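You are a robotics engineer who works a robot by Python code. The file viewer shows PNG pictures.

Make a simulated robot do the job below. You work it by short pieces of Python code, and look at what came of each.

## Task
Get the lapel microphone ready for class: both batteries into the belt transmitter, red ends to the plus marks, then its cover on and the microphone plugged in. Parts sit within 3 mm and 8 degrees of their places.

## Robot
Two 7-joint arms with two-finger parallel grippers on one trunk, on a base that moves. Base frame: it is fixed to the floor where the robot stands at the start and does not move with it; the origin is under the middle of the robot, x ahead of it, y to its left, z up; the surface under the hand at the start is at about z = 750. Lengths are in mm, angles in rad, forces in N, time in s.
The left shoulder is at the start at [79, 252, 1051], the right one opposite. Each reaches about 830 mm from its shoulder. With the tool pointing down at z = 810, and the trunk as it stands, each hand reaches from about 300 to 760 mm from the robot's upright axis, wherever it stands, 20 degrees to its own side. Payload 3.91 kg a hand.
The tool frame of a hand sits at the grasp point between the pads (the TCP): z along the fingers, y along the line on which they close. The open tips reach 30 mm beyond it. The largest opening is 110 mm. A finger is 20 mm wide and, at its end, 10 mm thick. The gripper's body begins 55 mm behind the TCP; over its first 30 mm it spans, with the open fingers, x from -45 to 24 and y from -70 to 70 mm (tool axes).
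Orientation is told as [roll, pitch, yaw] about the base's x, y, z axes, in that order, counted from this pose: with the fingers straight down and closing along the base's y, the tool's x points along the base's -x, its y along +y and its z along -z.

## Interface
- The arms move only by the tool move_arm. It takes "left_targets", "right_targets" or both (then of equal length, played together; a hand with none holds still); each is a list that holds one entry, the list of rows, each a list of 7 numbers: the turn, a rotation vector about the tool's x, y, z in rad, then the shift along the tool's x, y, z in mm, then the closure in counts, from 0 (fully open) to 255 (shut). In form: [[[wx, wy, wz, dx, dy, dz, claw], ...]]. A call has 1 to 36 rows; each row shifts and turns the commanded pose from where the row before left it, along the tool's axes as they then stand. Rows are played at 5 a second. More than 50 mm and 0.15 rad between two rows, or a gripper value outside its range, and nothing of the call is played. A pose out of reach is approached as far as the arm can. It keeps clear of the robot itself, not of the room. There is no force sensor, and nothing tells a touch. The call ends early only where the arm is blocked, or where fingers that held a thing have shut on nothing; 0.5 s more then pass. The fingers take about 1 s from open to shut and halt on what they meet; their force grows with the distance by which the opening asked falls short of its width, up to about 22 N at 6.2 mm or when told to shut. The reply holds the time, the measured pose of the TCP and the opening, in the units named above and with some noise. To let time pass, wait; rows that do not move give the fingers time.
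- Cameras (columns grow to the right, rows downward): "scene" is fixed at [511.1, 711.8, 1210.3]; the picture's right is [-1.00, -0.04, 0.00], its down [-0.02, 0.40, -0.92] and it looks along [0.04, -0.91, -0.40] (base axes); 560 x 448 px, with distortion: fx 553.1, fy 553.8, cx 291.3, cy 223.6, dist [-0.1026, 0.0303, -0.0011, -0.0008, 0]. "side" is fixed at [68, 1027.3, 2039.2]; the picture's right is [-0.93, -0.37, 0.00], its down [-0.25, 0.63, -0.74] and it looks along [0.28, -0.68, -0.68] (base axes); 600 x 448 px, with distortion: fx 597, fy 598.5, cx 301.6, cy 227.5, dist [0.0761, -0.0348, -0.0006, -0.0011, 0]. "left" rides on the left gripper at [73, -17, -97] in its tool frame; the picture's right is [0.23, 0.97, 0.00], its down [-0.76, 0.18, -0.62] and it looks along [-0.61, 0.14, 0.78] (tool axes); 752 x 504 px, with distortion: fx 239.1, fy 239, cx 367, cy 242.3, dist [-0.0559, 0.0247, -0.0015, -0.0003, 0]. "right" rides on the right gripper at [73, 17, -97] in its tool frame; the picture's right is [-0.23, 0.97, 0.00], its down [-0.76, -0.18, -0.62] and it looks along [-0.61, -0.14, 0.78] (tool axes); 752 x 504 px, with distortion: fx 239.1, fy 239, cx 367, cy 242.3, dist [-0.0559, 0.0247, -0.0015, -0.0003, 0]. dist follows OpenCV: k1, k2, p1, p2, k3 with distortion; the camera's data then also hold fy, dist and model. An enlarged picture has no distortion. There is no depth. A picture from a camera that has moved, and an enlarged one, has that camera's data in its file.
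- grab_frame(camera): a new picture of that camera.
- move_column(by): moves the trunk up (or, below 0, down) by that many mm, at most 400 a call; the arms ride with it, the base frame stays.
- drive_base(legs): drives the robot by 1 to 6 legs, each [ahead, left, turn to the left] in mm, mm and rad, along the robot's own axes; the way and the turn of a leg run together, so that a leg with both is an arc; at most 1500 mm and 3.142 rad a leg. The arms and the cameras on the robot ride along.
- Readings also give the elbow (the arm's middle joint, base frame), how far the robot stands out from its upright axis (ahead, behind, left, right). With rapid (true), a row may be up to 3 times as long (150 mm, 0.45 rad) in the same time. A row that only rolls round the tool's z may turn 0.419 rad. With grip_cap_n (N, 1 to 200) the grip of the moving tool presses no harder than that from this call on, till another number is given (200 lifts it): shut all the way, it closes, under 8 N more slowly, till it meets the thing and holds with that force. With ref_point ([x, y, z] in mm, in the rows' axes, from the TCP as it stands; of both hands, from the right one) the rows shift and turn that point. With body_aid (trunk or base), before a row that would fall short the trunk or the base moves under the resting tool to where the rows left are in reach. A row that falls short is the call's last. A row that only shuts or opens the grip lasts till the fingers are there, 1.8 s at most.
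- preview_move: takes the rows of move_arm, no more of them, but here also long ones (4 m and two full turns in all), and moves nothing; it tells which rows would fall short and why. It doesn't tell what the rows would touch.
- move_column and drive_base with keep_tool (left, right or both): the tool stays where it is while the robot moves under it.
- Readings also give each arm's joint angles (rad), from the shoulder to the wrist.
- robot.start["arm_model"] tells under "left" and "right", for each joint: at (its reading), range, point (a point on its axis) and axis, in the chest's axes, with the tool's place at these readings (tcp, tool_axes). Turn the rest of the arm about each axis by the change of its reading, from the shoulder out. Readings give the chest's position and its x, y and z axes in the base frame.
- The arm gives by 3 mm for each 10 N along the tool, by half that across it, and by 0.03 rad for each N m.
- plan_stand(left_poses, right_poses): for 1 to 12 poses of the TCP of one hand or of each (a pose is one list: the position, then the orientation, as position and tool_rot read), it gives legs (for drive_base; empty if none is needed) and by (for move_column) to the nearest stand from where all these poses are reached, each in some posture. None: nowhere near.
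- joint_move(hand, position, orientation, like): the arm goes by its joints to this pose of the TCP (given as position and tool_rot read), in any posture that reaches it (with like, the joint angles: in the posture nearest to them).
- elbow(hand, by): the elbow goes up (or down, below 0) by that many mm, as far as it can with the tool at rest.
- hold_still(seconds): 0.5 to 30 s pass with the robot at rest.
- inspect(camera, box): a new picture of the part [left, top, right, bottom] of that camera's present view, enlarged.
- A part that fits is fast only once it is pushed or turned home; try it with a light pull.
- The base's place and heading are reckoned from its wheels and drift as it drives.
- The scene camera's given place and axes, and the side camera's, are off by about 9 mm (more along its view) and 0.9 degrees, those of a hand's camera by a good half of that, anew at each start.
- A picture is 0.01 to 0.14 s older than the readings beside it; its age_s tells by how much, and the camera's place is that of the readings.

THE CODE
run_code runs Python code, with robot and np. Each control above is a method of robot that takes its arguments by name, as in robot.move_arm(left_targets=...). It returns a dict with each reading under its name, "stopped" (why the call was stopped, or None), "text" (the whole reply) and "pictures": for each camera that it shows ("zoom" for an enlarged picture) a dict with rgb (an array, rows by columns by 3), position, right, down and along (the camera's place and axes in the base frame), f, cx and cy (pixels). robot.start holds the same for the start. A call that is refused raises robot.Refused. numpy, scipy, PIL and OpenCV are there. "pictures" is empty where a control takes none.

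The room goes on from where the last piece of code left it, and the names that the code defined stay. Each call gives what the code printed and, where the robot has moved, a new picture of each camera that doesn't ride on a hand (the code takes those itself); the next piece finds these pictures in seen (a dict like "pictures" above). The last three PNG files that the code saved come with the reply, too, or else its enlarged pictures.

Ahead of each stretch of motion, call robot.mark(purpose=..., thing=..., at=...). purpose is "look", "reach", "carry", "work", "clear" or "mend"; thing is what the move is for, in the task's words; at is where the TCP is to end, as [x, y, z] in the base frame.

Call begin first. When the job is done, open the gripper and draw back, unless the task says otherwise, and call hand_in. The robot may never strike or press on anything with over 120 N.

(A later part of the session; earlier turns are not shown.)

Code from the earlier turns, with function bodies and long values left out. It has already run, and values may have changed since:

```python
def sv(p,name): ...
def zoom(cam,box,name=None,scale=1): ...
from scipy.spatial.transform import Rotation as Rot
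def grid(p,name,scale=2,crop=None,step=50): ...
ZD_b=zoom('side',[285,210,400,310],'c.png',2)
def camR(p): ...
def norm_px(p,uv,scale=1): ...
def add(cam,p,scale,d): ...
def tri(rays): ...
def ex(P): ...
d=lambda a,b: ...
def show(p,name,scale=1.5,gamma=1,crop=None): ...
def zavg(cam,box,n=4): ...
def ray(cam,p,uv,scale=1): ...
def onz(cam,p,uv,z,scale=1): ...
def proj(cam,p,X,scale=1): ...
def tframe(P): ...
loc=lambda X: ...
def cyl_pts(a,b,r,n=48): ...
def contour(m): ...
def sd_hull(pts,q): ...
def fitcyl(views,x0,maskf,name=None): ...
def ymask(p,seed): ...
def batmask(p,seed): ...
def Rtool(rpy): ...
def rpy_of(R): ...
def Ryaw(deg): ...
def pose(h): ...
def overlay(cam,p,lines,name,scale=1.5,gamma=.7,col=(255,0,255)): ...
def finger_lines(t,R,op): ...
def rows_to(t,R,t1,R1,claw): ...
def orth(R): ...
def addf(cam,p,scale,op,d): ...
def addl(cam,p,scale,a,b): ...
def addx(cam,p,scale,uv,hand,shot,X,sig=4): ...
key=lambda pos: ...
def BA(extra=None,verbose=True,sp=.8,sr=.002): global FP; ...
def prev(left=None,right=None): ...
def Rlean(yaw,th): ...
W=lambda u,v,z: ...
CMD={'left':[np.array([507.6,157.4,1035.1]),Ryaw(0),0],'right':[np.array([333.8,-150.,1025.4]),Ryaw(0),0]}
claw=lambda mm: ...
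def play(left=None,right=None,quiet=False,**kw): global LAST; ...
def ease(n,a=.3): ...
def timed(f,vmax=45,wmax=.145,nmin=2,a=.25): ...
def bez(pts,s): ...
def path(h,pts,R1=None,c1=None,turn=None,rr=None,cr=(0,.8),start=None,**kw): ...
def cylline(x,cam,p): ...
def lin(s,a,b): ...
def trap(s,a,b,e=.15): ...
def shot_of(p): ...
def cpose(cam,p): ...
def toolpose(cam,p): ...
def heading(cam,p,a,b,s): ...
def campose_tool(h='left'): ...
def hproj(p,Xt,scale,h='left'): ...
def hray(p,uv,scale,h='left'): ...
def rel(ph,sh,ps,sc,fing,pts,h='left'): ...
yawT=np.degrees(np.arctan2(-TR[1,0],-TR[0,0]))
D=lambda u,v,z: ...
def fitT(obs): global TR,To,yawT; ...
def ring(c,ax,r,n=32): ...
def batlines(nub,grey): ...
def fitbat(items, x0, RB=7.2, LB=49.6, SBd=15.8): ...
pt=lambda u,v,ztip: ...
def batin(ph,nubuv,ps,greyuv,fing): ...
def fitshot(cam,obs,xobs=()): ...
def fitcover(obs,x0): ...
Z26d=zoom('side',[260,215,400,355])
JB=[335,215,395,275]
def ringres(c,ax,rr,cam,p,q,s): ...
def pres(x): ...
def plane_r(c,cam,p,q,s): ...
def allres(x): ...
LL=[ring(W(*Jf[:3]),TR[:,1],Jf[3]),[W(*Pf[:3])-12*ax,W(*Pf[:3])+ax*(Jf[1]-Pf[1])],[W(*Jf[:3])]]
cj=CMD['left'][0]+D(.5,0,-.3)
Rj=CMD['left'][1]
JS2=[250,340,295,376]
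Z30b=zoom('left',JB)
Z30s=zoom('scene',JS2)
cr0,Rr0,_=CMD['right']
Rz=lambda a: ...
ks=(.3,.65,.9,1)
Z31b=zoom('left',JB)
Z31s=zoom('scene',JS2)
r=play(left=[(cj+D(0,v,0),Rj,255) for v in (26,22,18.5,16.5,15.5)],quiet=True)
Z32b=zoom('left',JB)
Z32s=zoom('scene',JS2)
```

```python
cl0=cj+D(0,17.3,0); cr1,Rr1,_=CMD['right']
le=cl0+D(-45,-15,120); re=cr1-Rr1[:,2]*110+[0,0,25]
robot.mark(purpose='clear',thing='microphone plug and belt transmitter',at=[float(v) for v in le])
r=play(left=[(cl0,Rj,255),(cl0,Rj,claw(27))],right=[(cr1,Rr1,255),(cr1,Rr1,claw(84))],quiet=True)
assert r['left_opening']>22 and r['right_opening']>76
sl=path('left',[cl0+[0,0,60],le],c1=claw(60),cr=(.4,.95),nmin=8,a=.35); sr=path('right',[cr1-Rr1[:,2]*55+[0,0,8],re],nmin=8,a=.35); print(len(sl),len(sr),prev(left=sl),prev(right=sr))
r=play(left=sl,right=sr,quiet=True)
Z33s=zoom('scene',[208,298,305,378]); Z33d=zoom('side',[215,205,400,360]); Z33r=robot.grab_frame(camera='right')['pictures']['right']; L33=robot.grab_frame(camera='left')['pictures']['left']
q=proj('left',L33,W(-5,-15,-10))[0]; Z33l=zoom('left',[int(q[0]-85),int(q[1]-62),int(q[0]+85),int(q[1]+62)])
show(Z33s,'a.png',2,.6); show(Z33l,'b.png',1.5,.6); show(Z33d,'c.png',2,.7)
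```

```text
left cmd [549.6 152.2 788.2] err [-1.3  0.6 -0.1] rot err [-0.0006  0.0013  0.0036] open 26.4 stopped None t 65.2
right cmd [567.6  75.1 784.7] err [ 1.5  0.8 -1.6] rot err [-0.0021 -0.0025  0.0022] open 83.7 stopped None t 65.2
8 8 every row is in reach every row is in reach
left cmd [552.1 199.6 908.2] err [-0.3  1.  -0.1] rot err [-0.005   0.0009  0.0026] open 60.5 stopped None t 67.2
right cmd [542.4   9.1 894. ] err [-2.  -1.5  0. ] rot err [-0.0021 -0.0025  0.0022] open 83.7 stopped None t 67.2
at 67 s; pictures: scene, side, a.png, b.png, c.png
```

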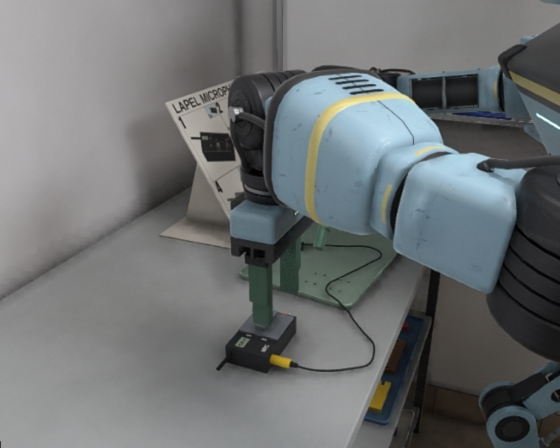

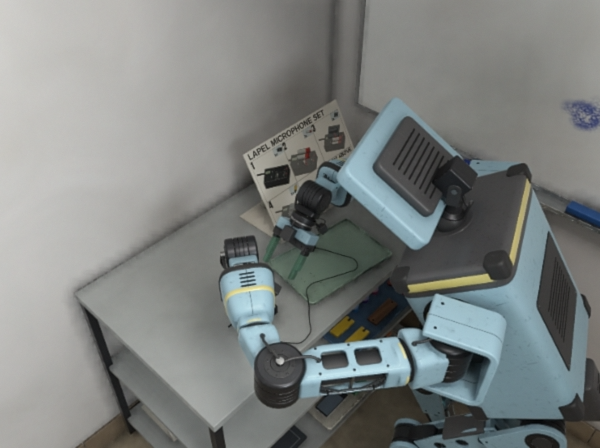

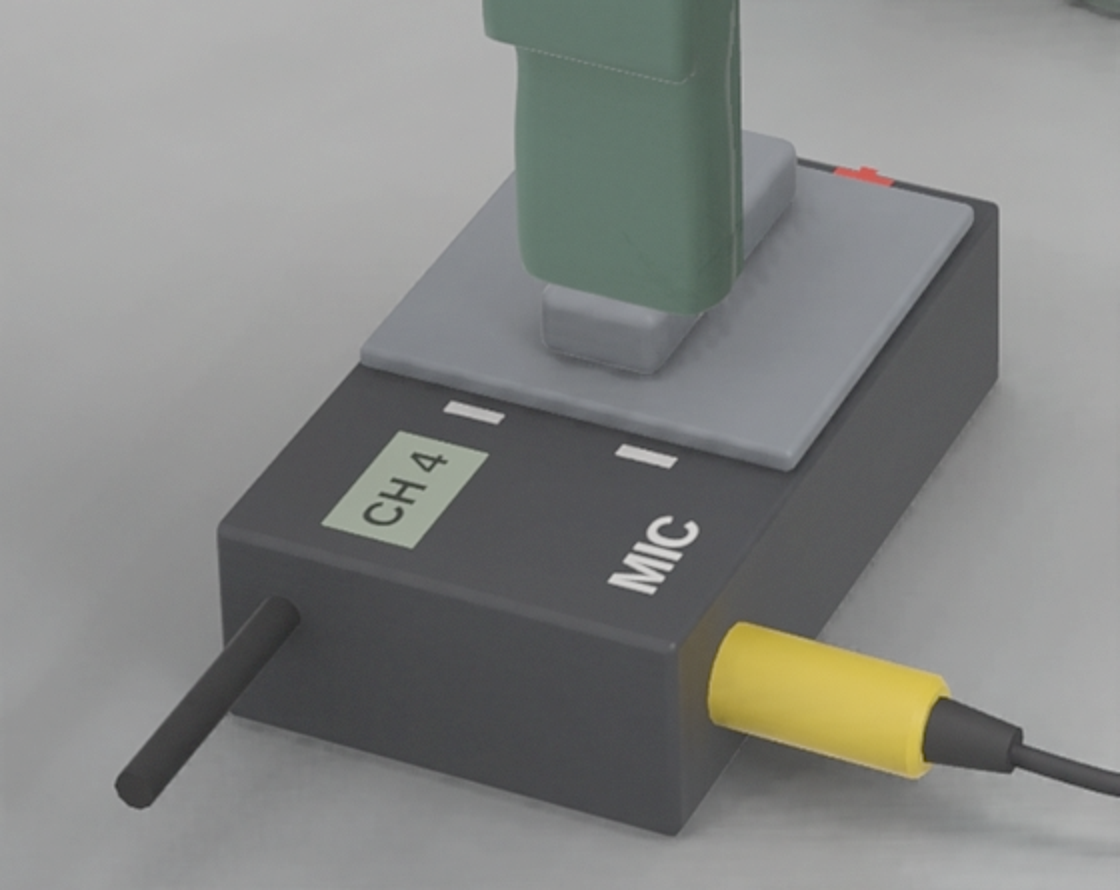

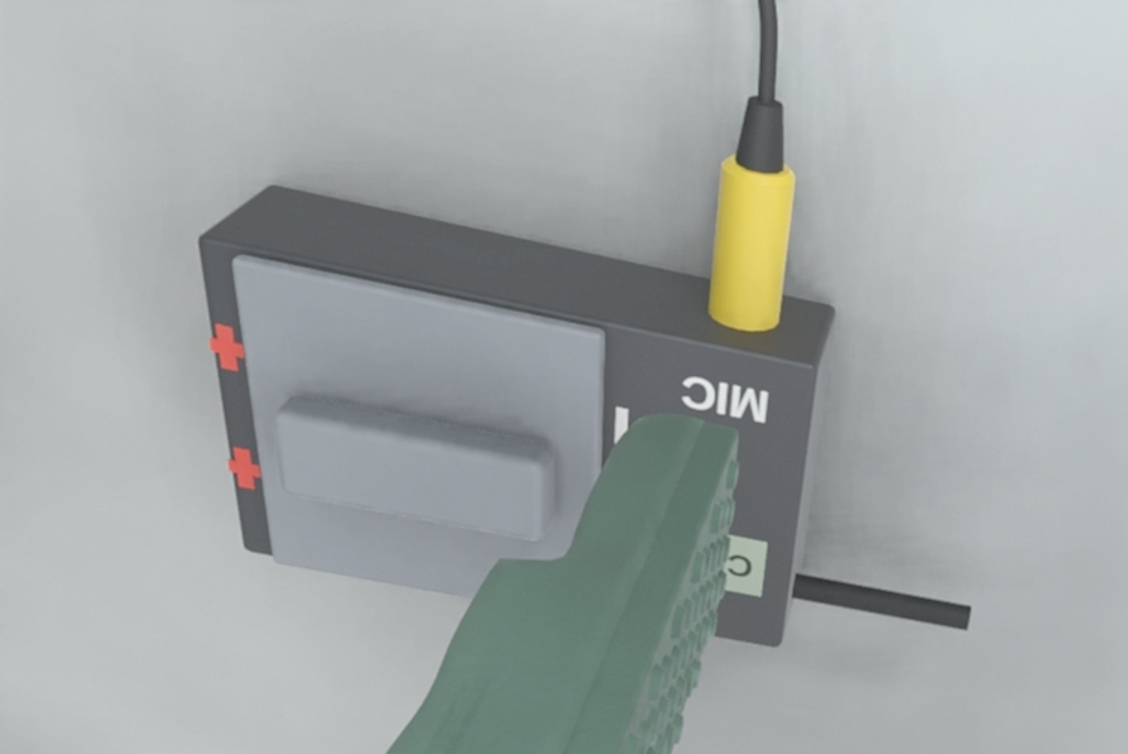

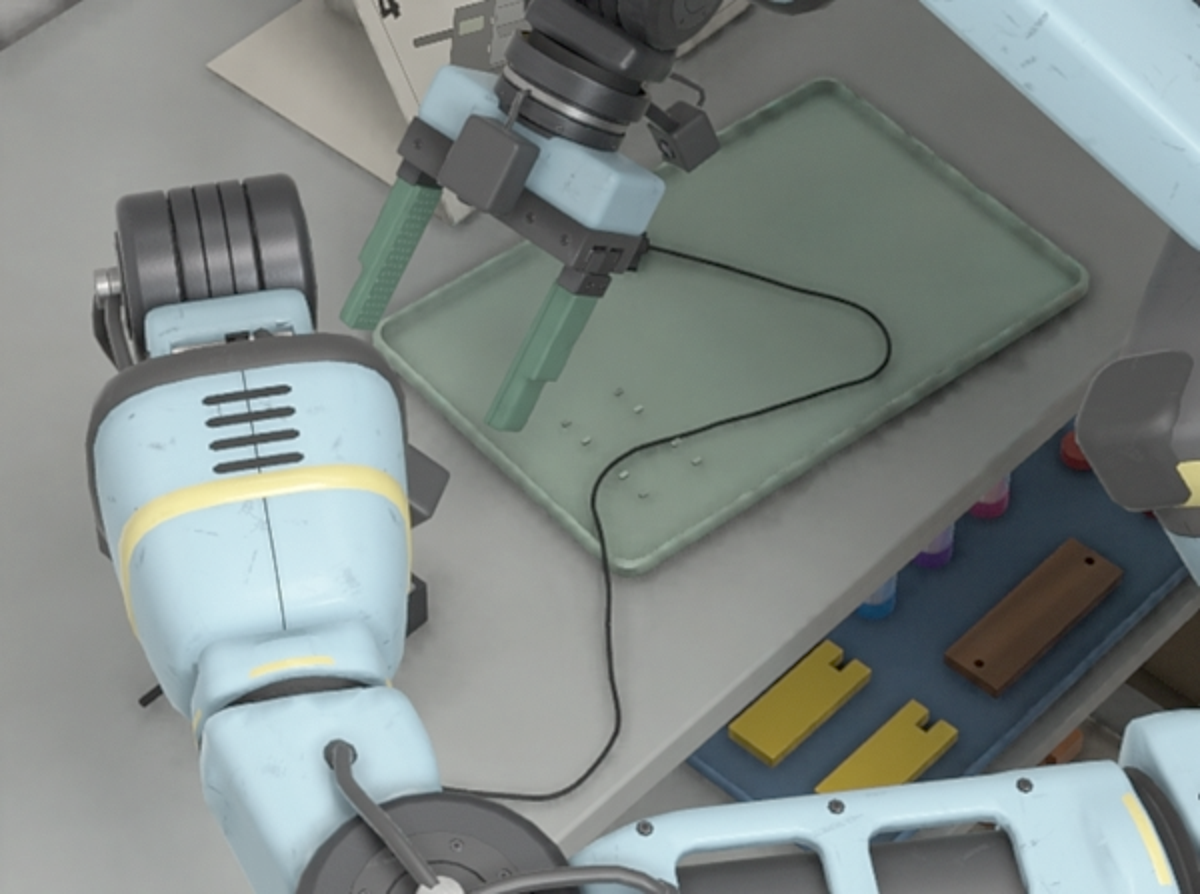

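```python
fitT([('scene',Z33s,2,dict(P1=(863,177),M1=(646,456),M2=(474,412),La=(489,454),Lb=(414,549),Lc=(321,524),Ld=(400,430)))])
t,R=fitshot('left',[(Z33l,1.5,dict(P1=(227,347),P2=(244,468),Lb=(768,542),Lc=(762,596),T4=(814,366),T3=(781,647)))])
xc=fitcover([('left',Z33l,1.5,{(1,-1):(233,260),(-1,-1):(605,331),(1,1):(273,562)}),('scene',Z33s,2,{(1,-1):(975,209),(-1,-1):(793,458),(-1,1):(360,348)})],[14,0,3])
xf,e=fitcyl([('left',Z33l),('scene',Z33s)],list(W(-35,-42.5,-13.2))+[np.radians(yawT-90),25.7,6],ymask)
print('plug centre',loc(xf[:3]),'front face v',round(loc(xf[:3])[1]+xf[4]/2,1),'angle off',round(np.degrees(xf[3])-(yawT-90),1),e)
a=onz('side',Z26d,(512,208),757,2); b=onz('side',Z26d,(447,200),757,2); print('mic head',((a+b)/2).round(),np.degrees(np.arctan2(*(b-a)[1::-1])).round())
a=onz('side',ZD_b,(367,306),757,2); b=onz('side',ZD_b,(287,347),757,2); print('at start',((a+b)/2).round(),np.degrees(np.arctan2(*(b-a)[1::-1])).round())
```

```text
transmitter [577.5  104.52 777.24] 69.23 rms 0.85
tcp [-81.5 -58.5 131. ] rpy [ -0.18  -0.1  -21.37] cmd [-79.9 -57.5 130.9] cost 2.9
cover top centre [13.59 -0.31  3.66] rot deg [0.54 0.29 0.43] half [28.99 28.69] cost 5.1
plug centre [-35.1 -41.7 -13.4] front face v -28.6 angle off -0.6 2.0617202014402882
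mic head [ 541. -199.  757.] 12.0
at start [ 539. -201.  757.] 58.0
at 67 s; pictures: none, as the robot has not moved
```

Request:
hand_in()

```text
Handed in.
```

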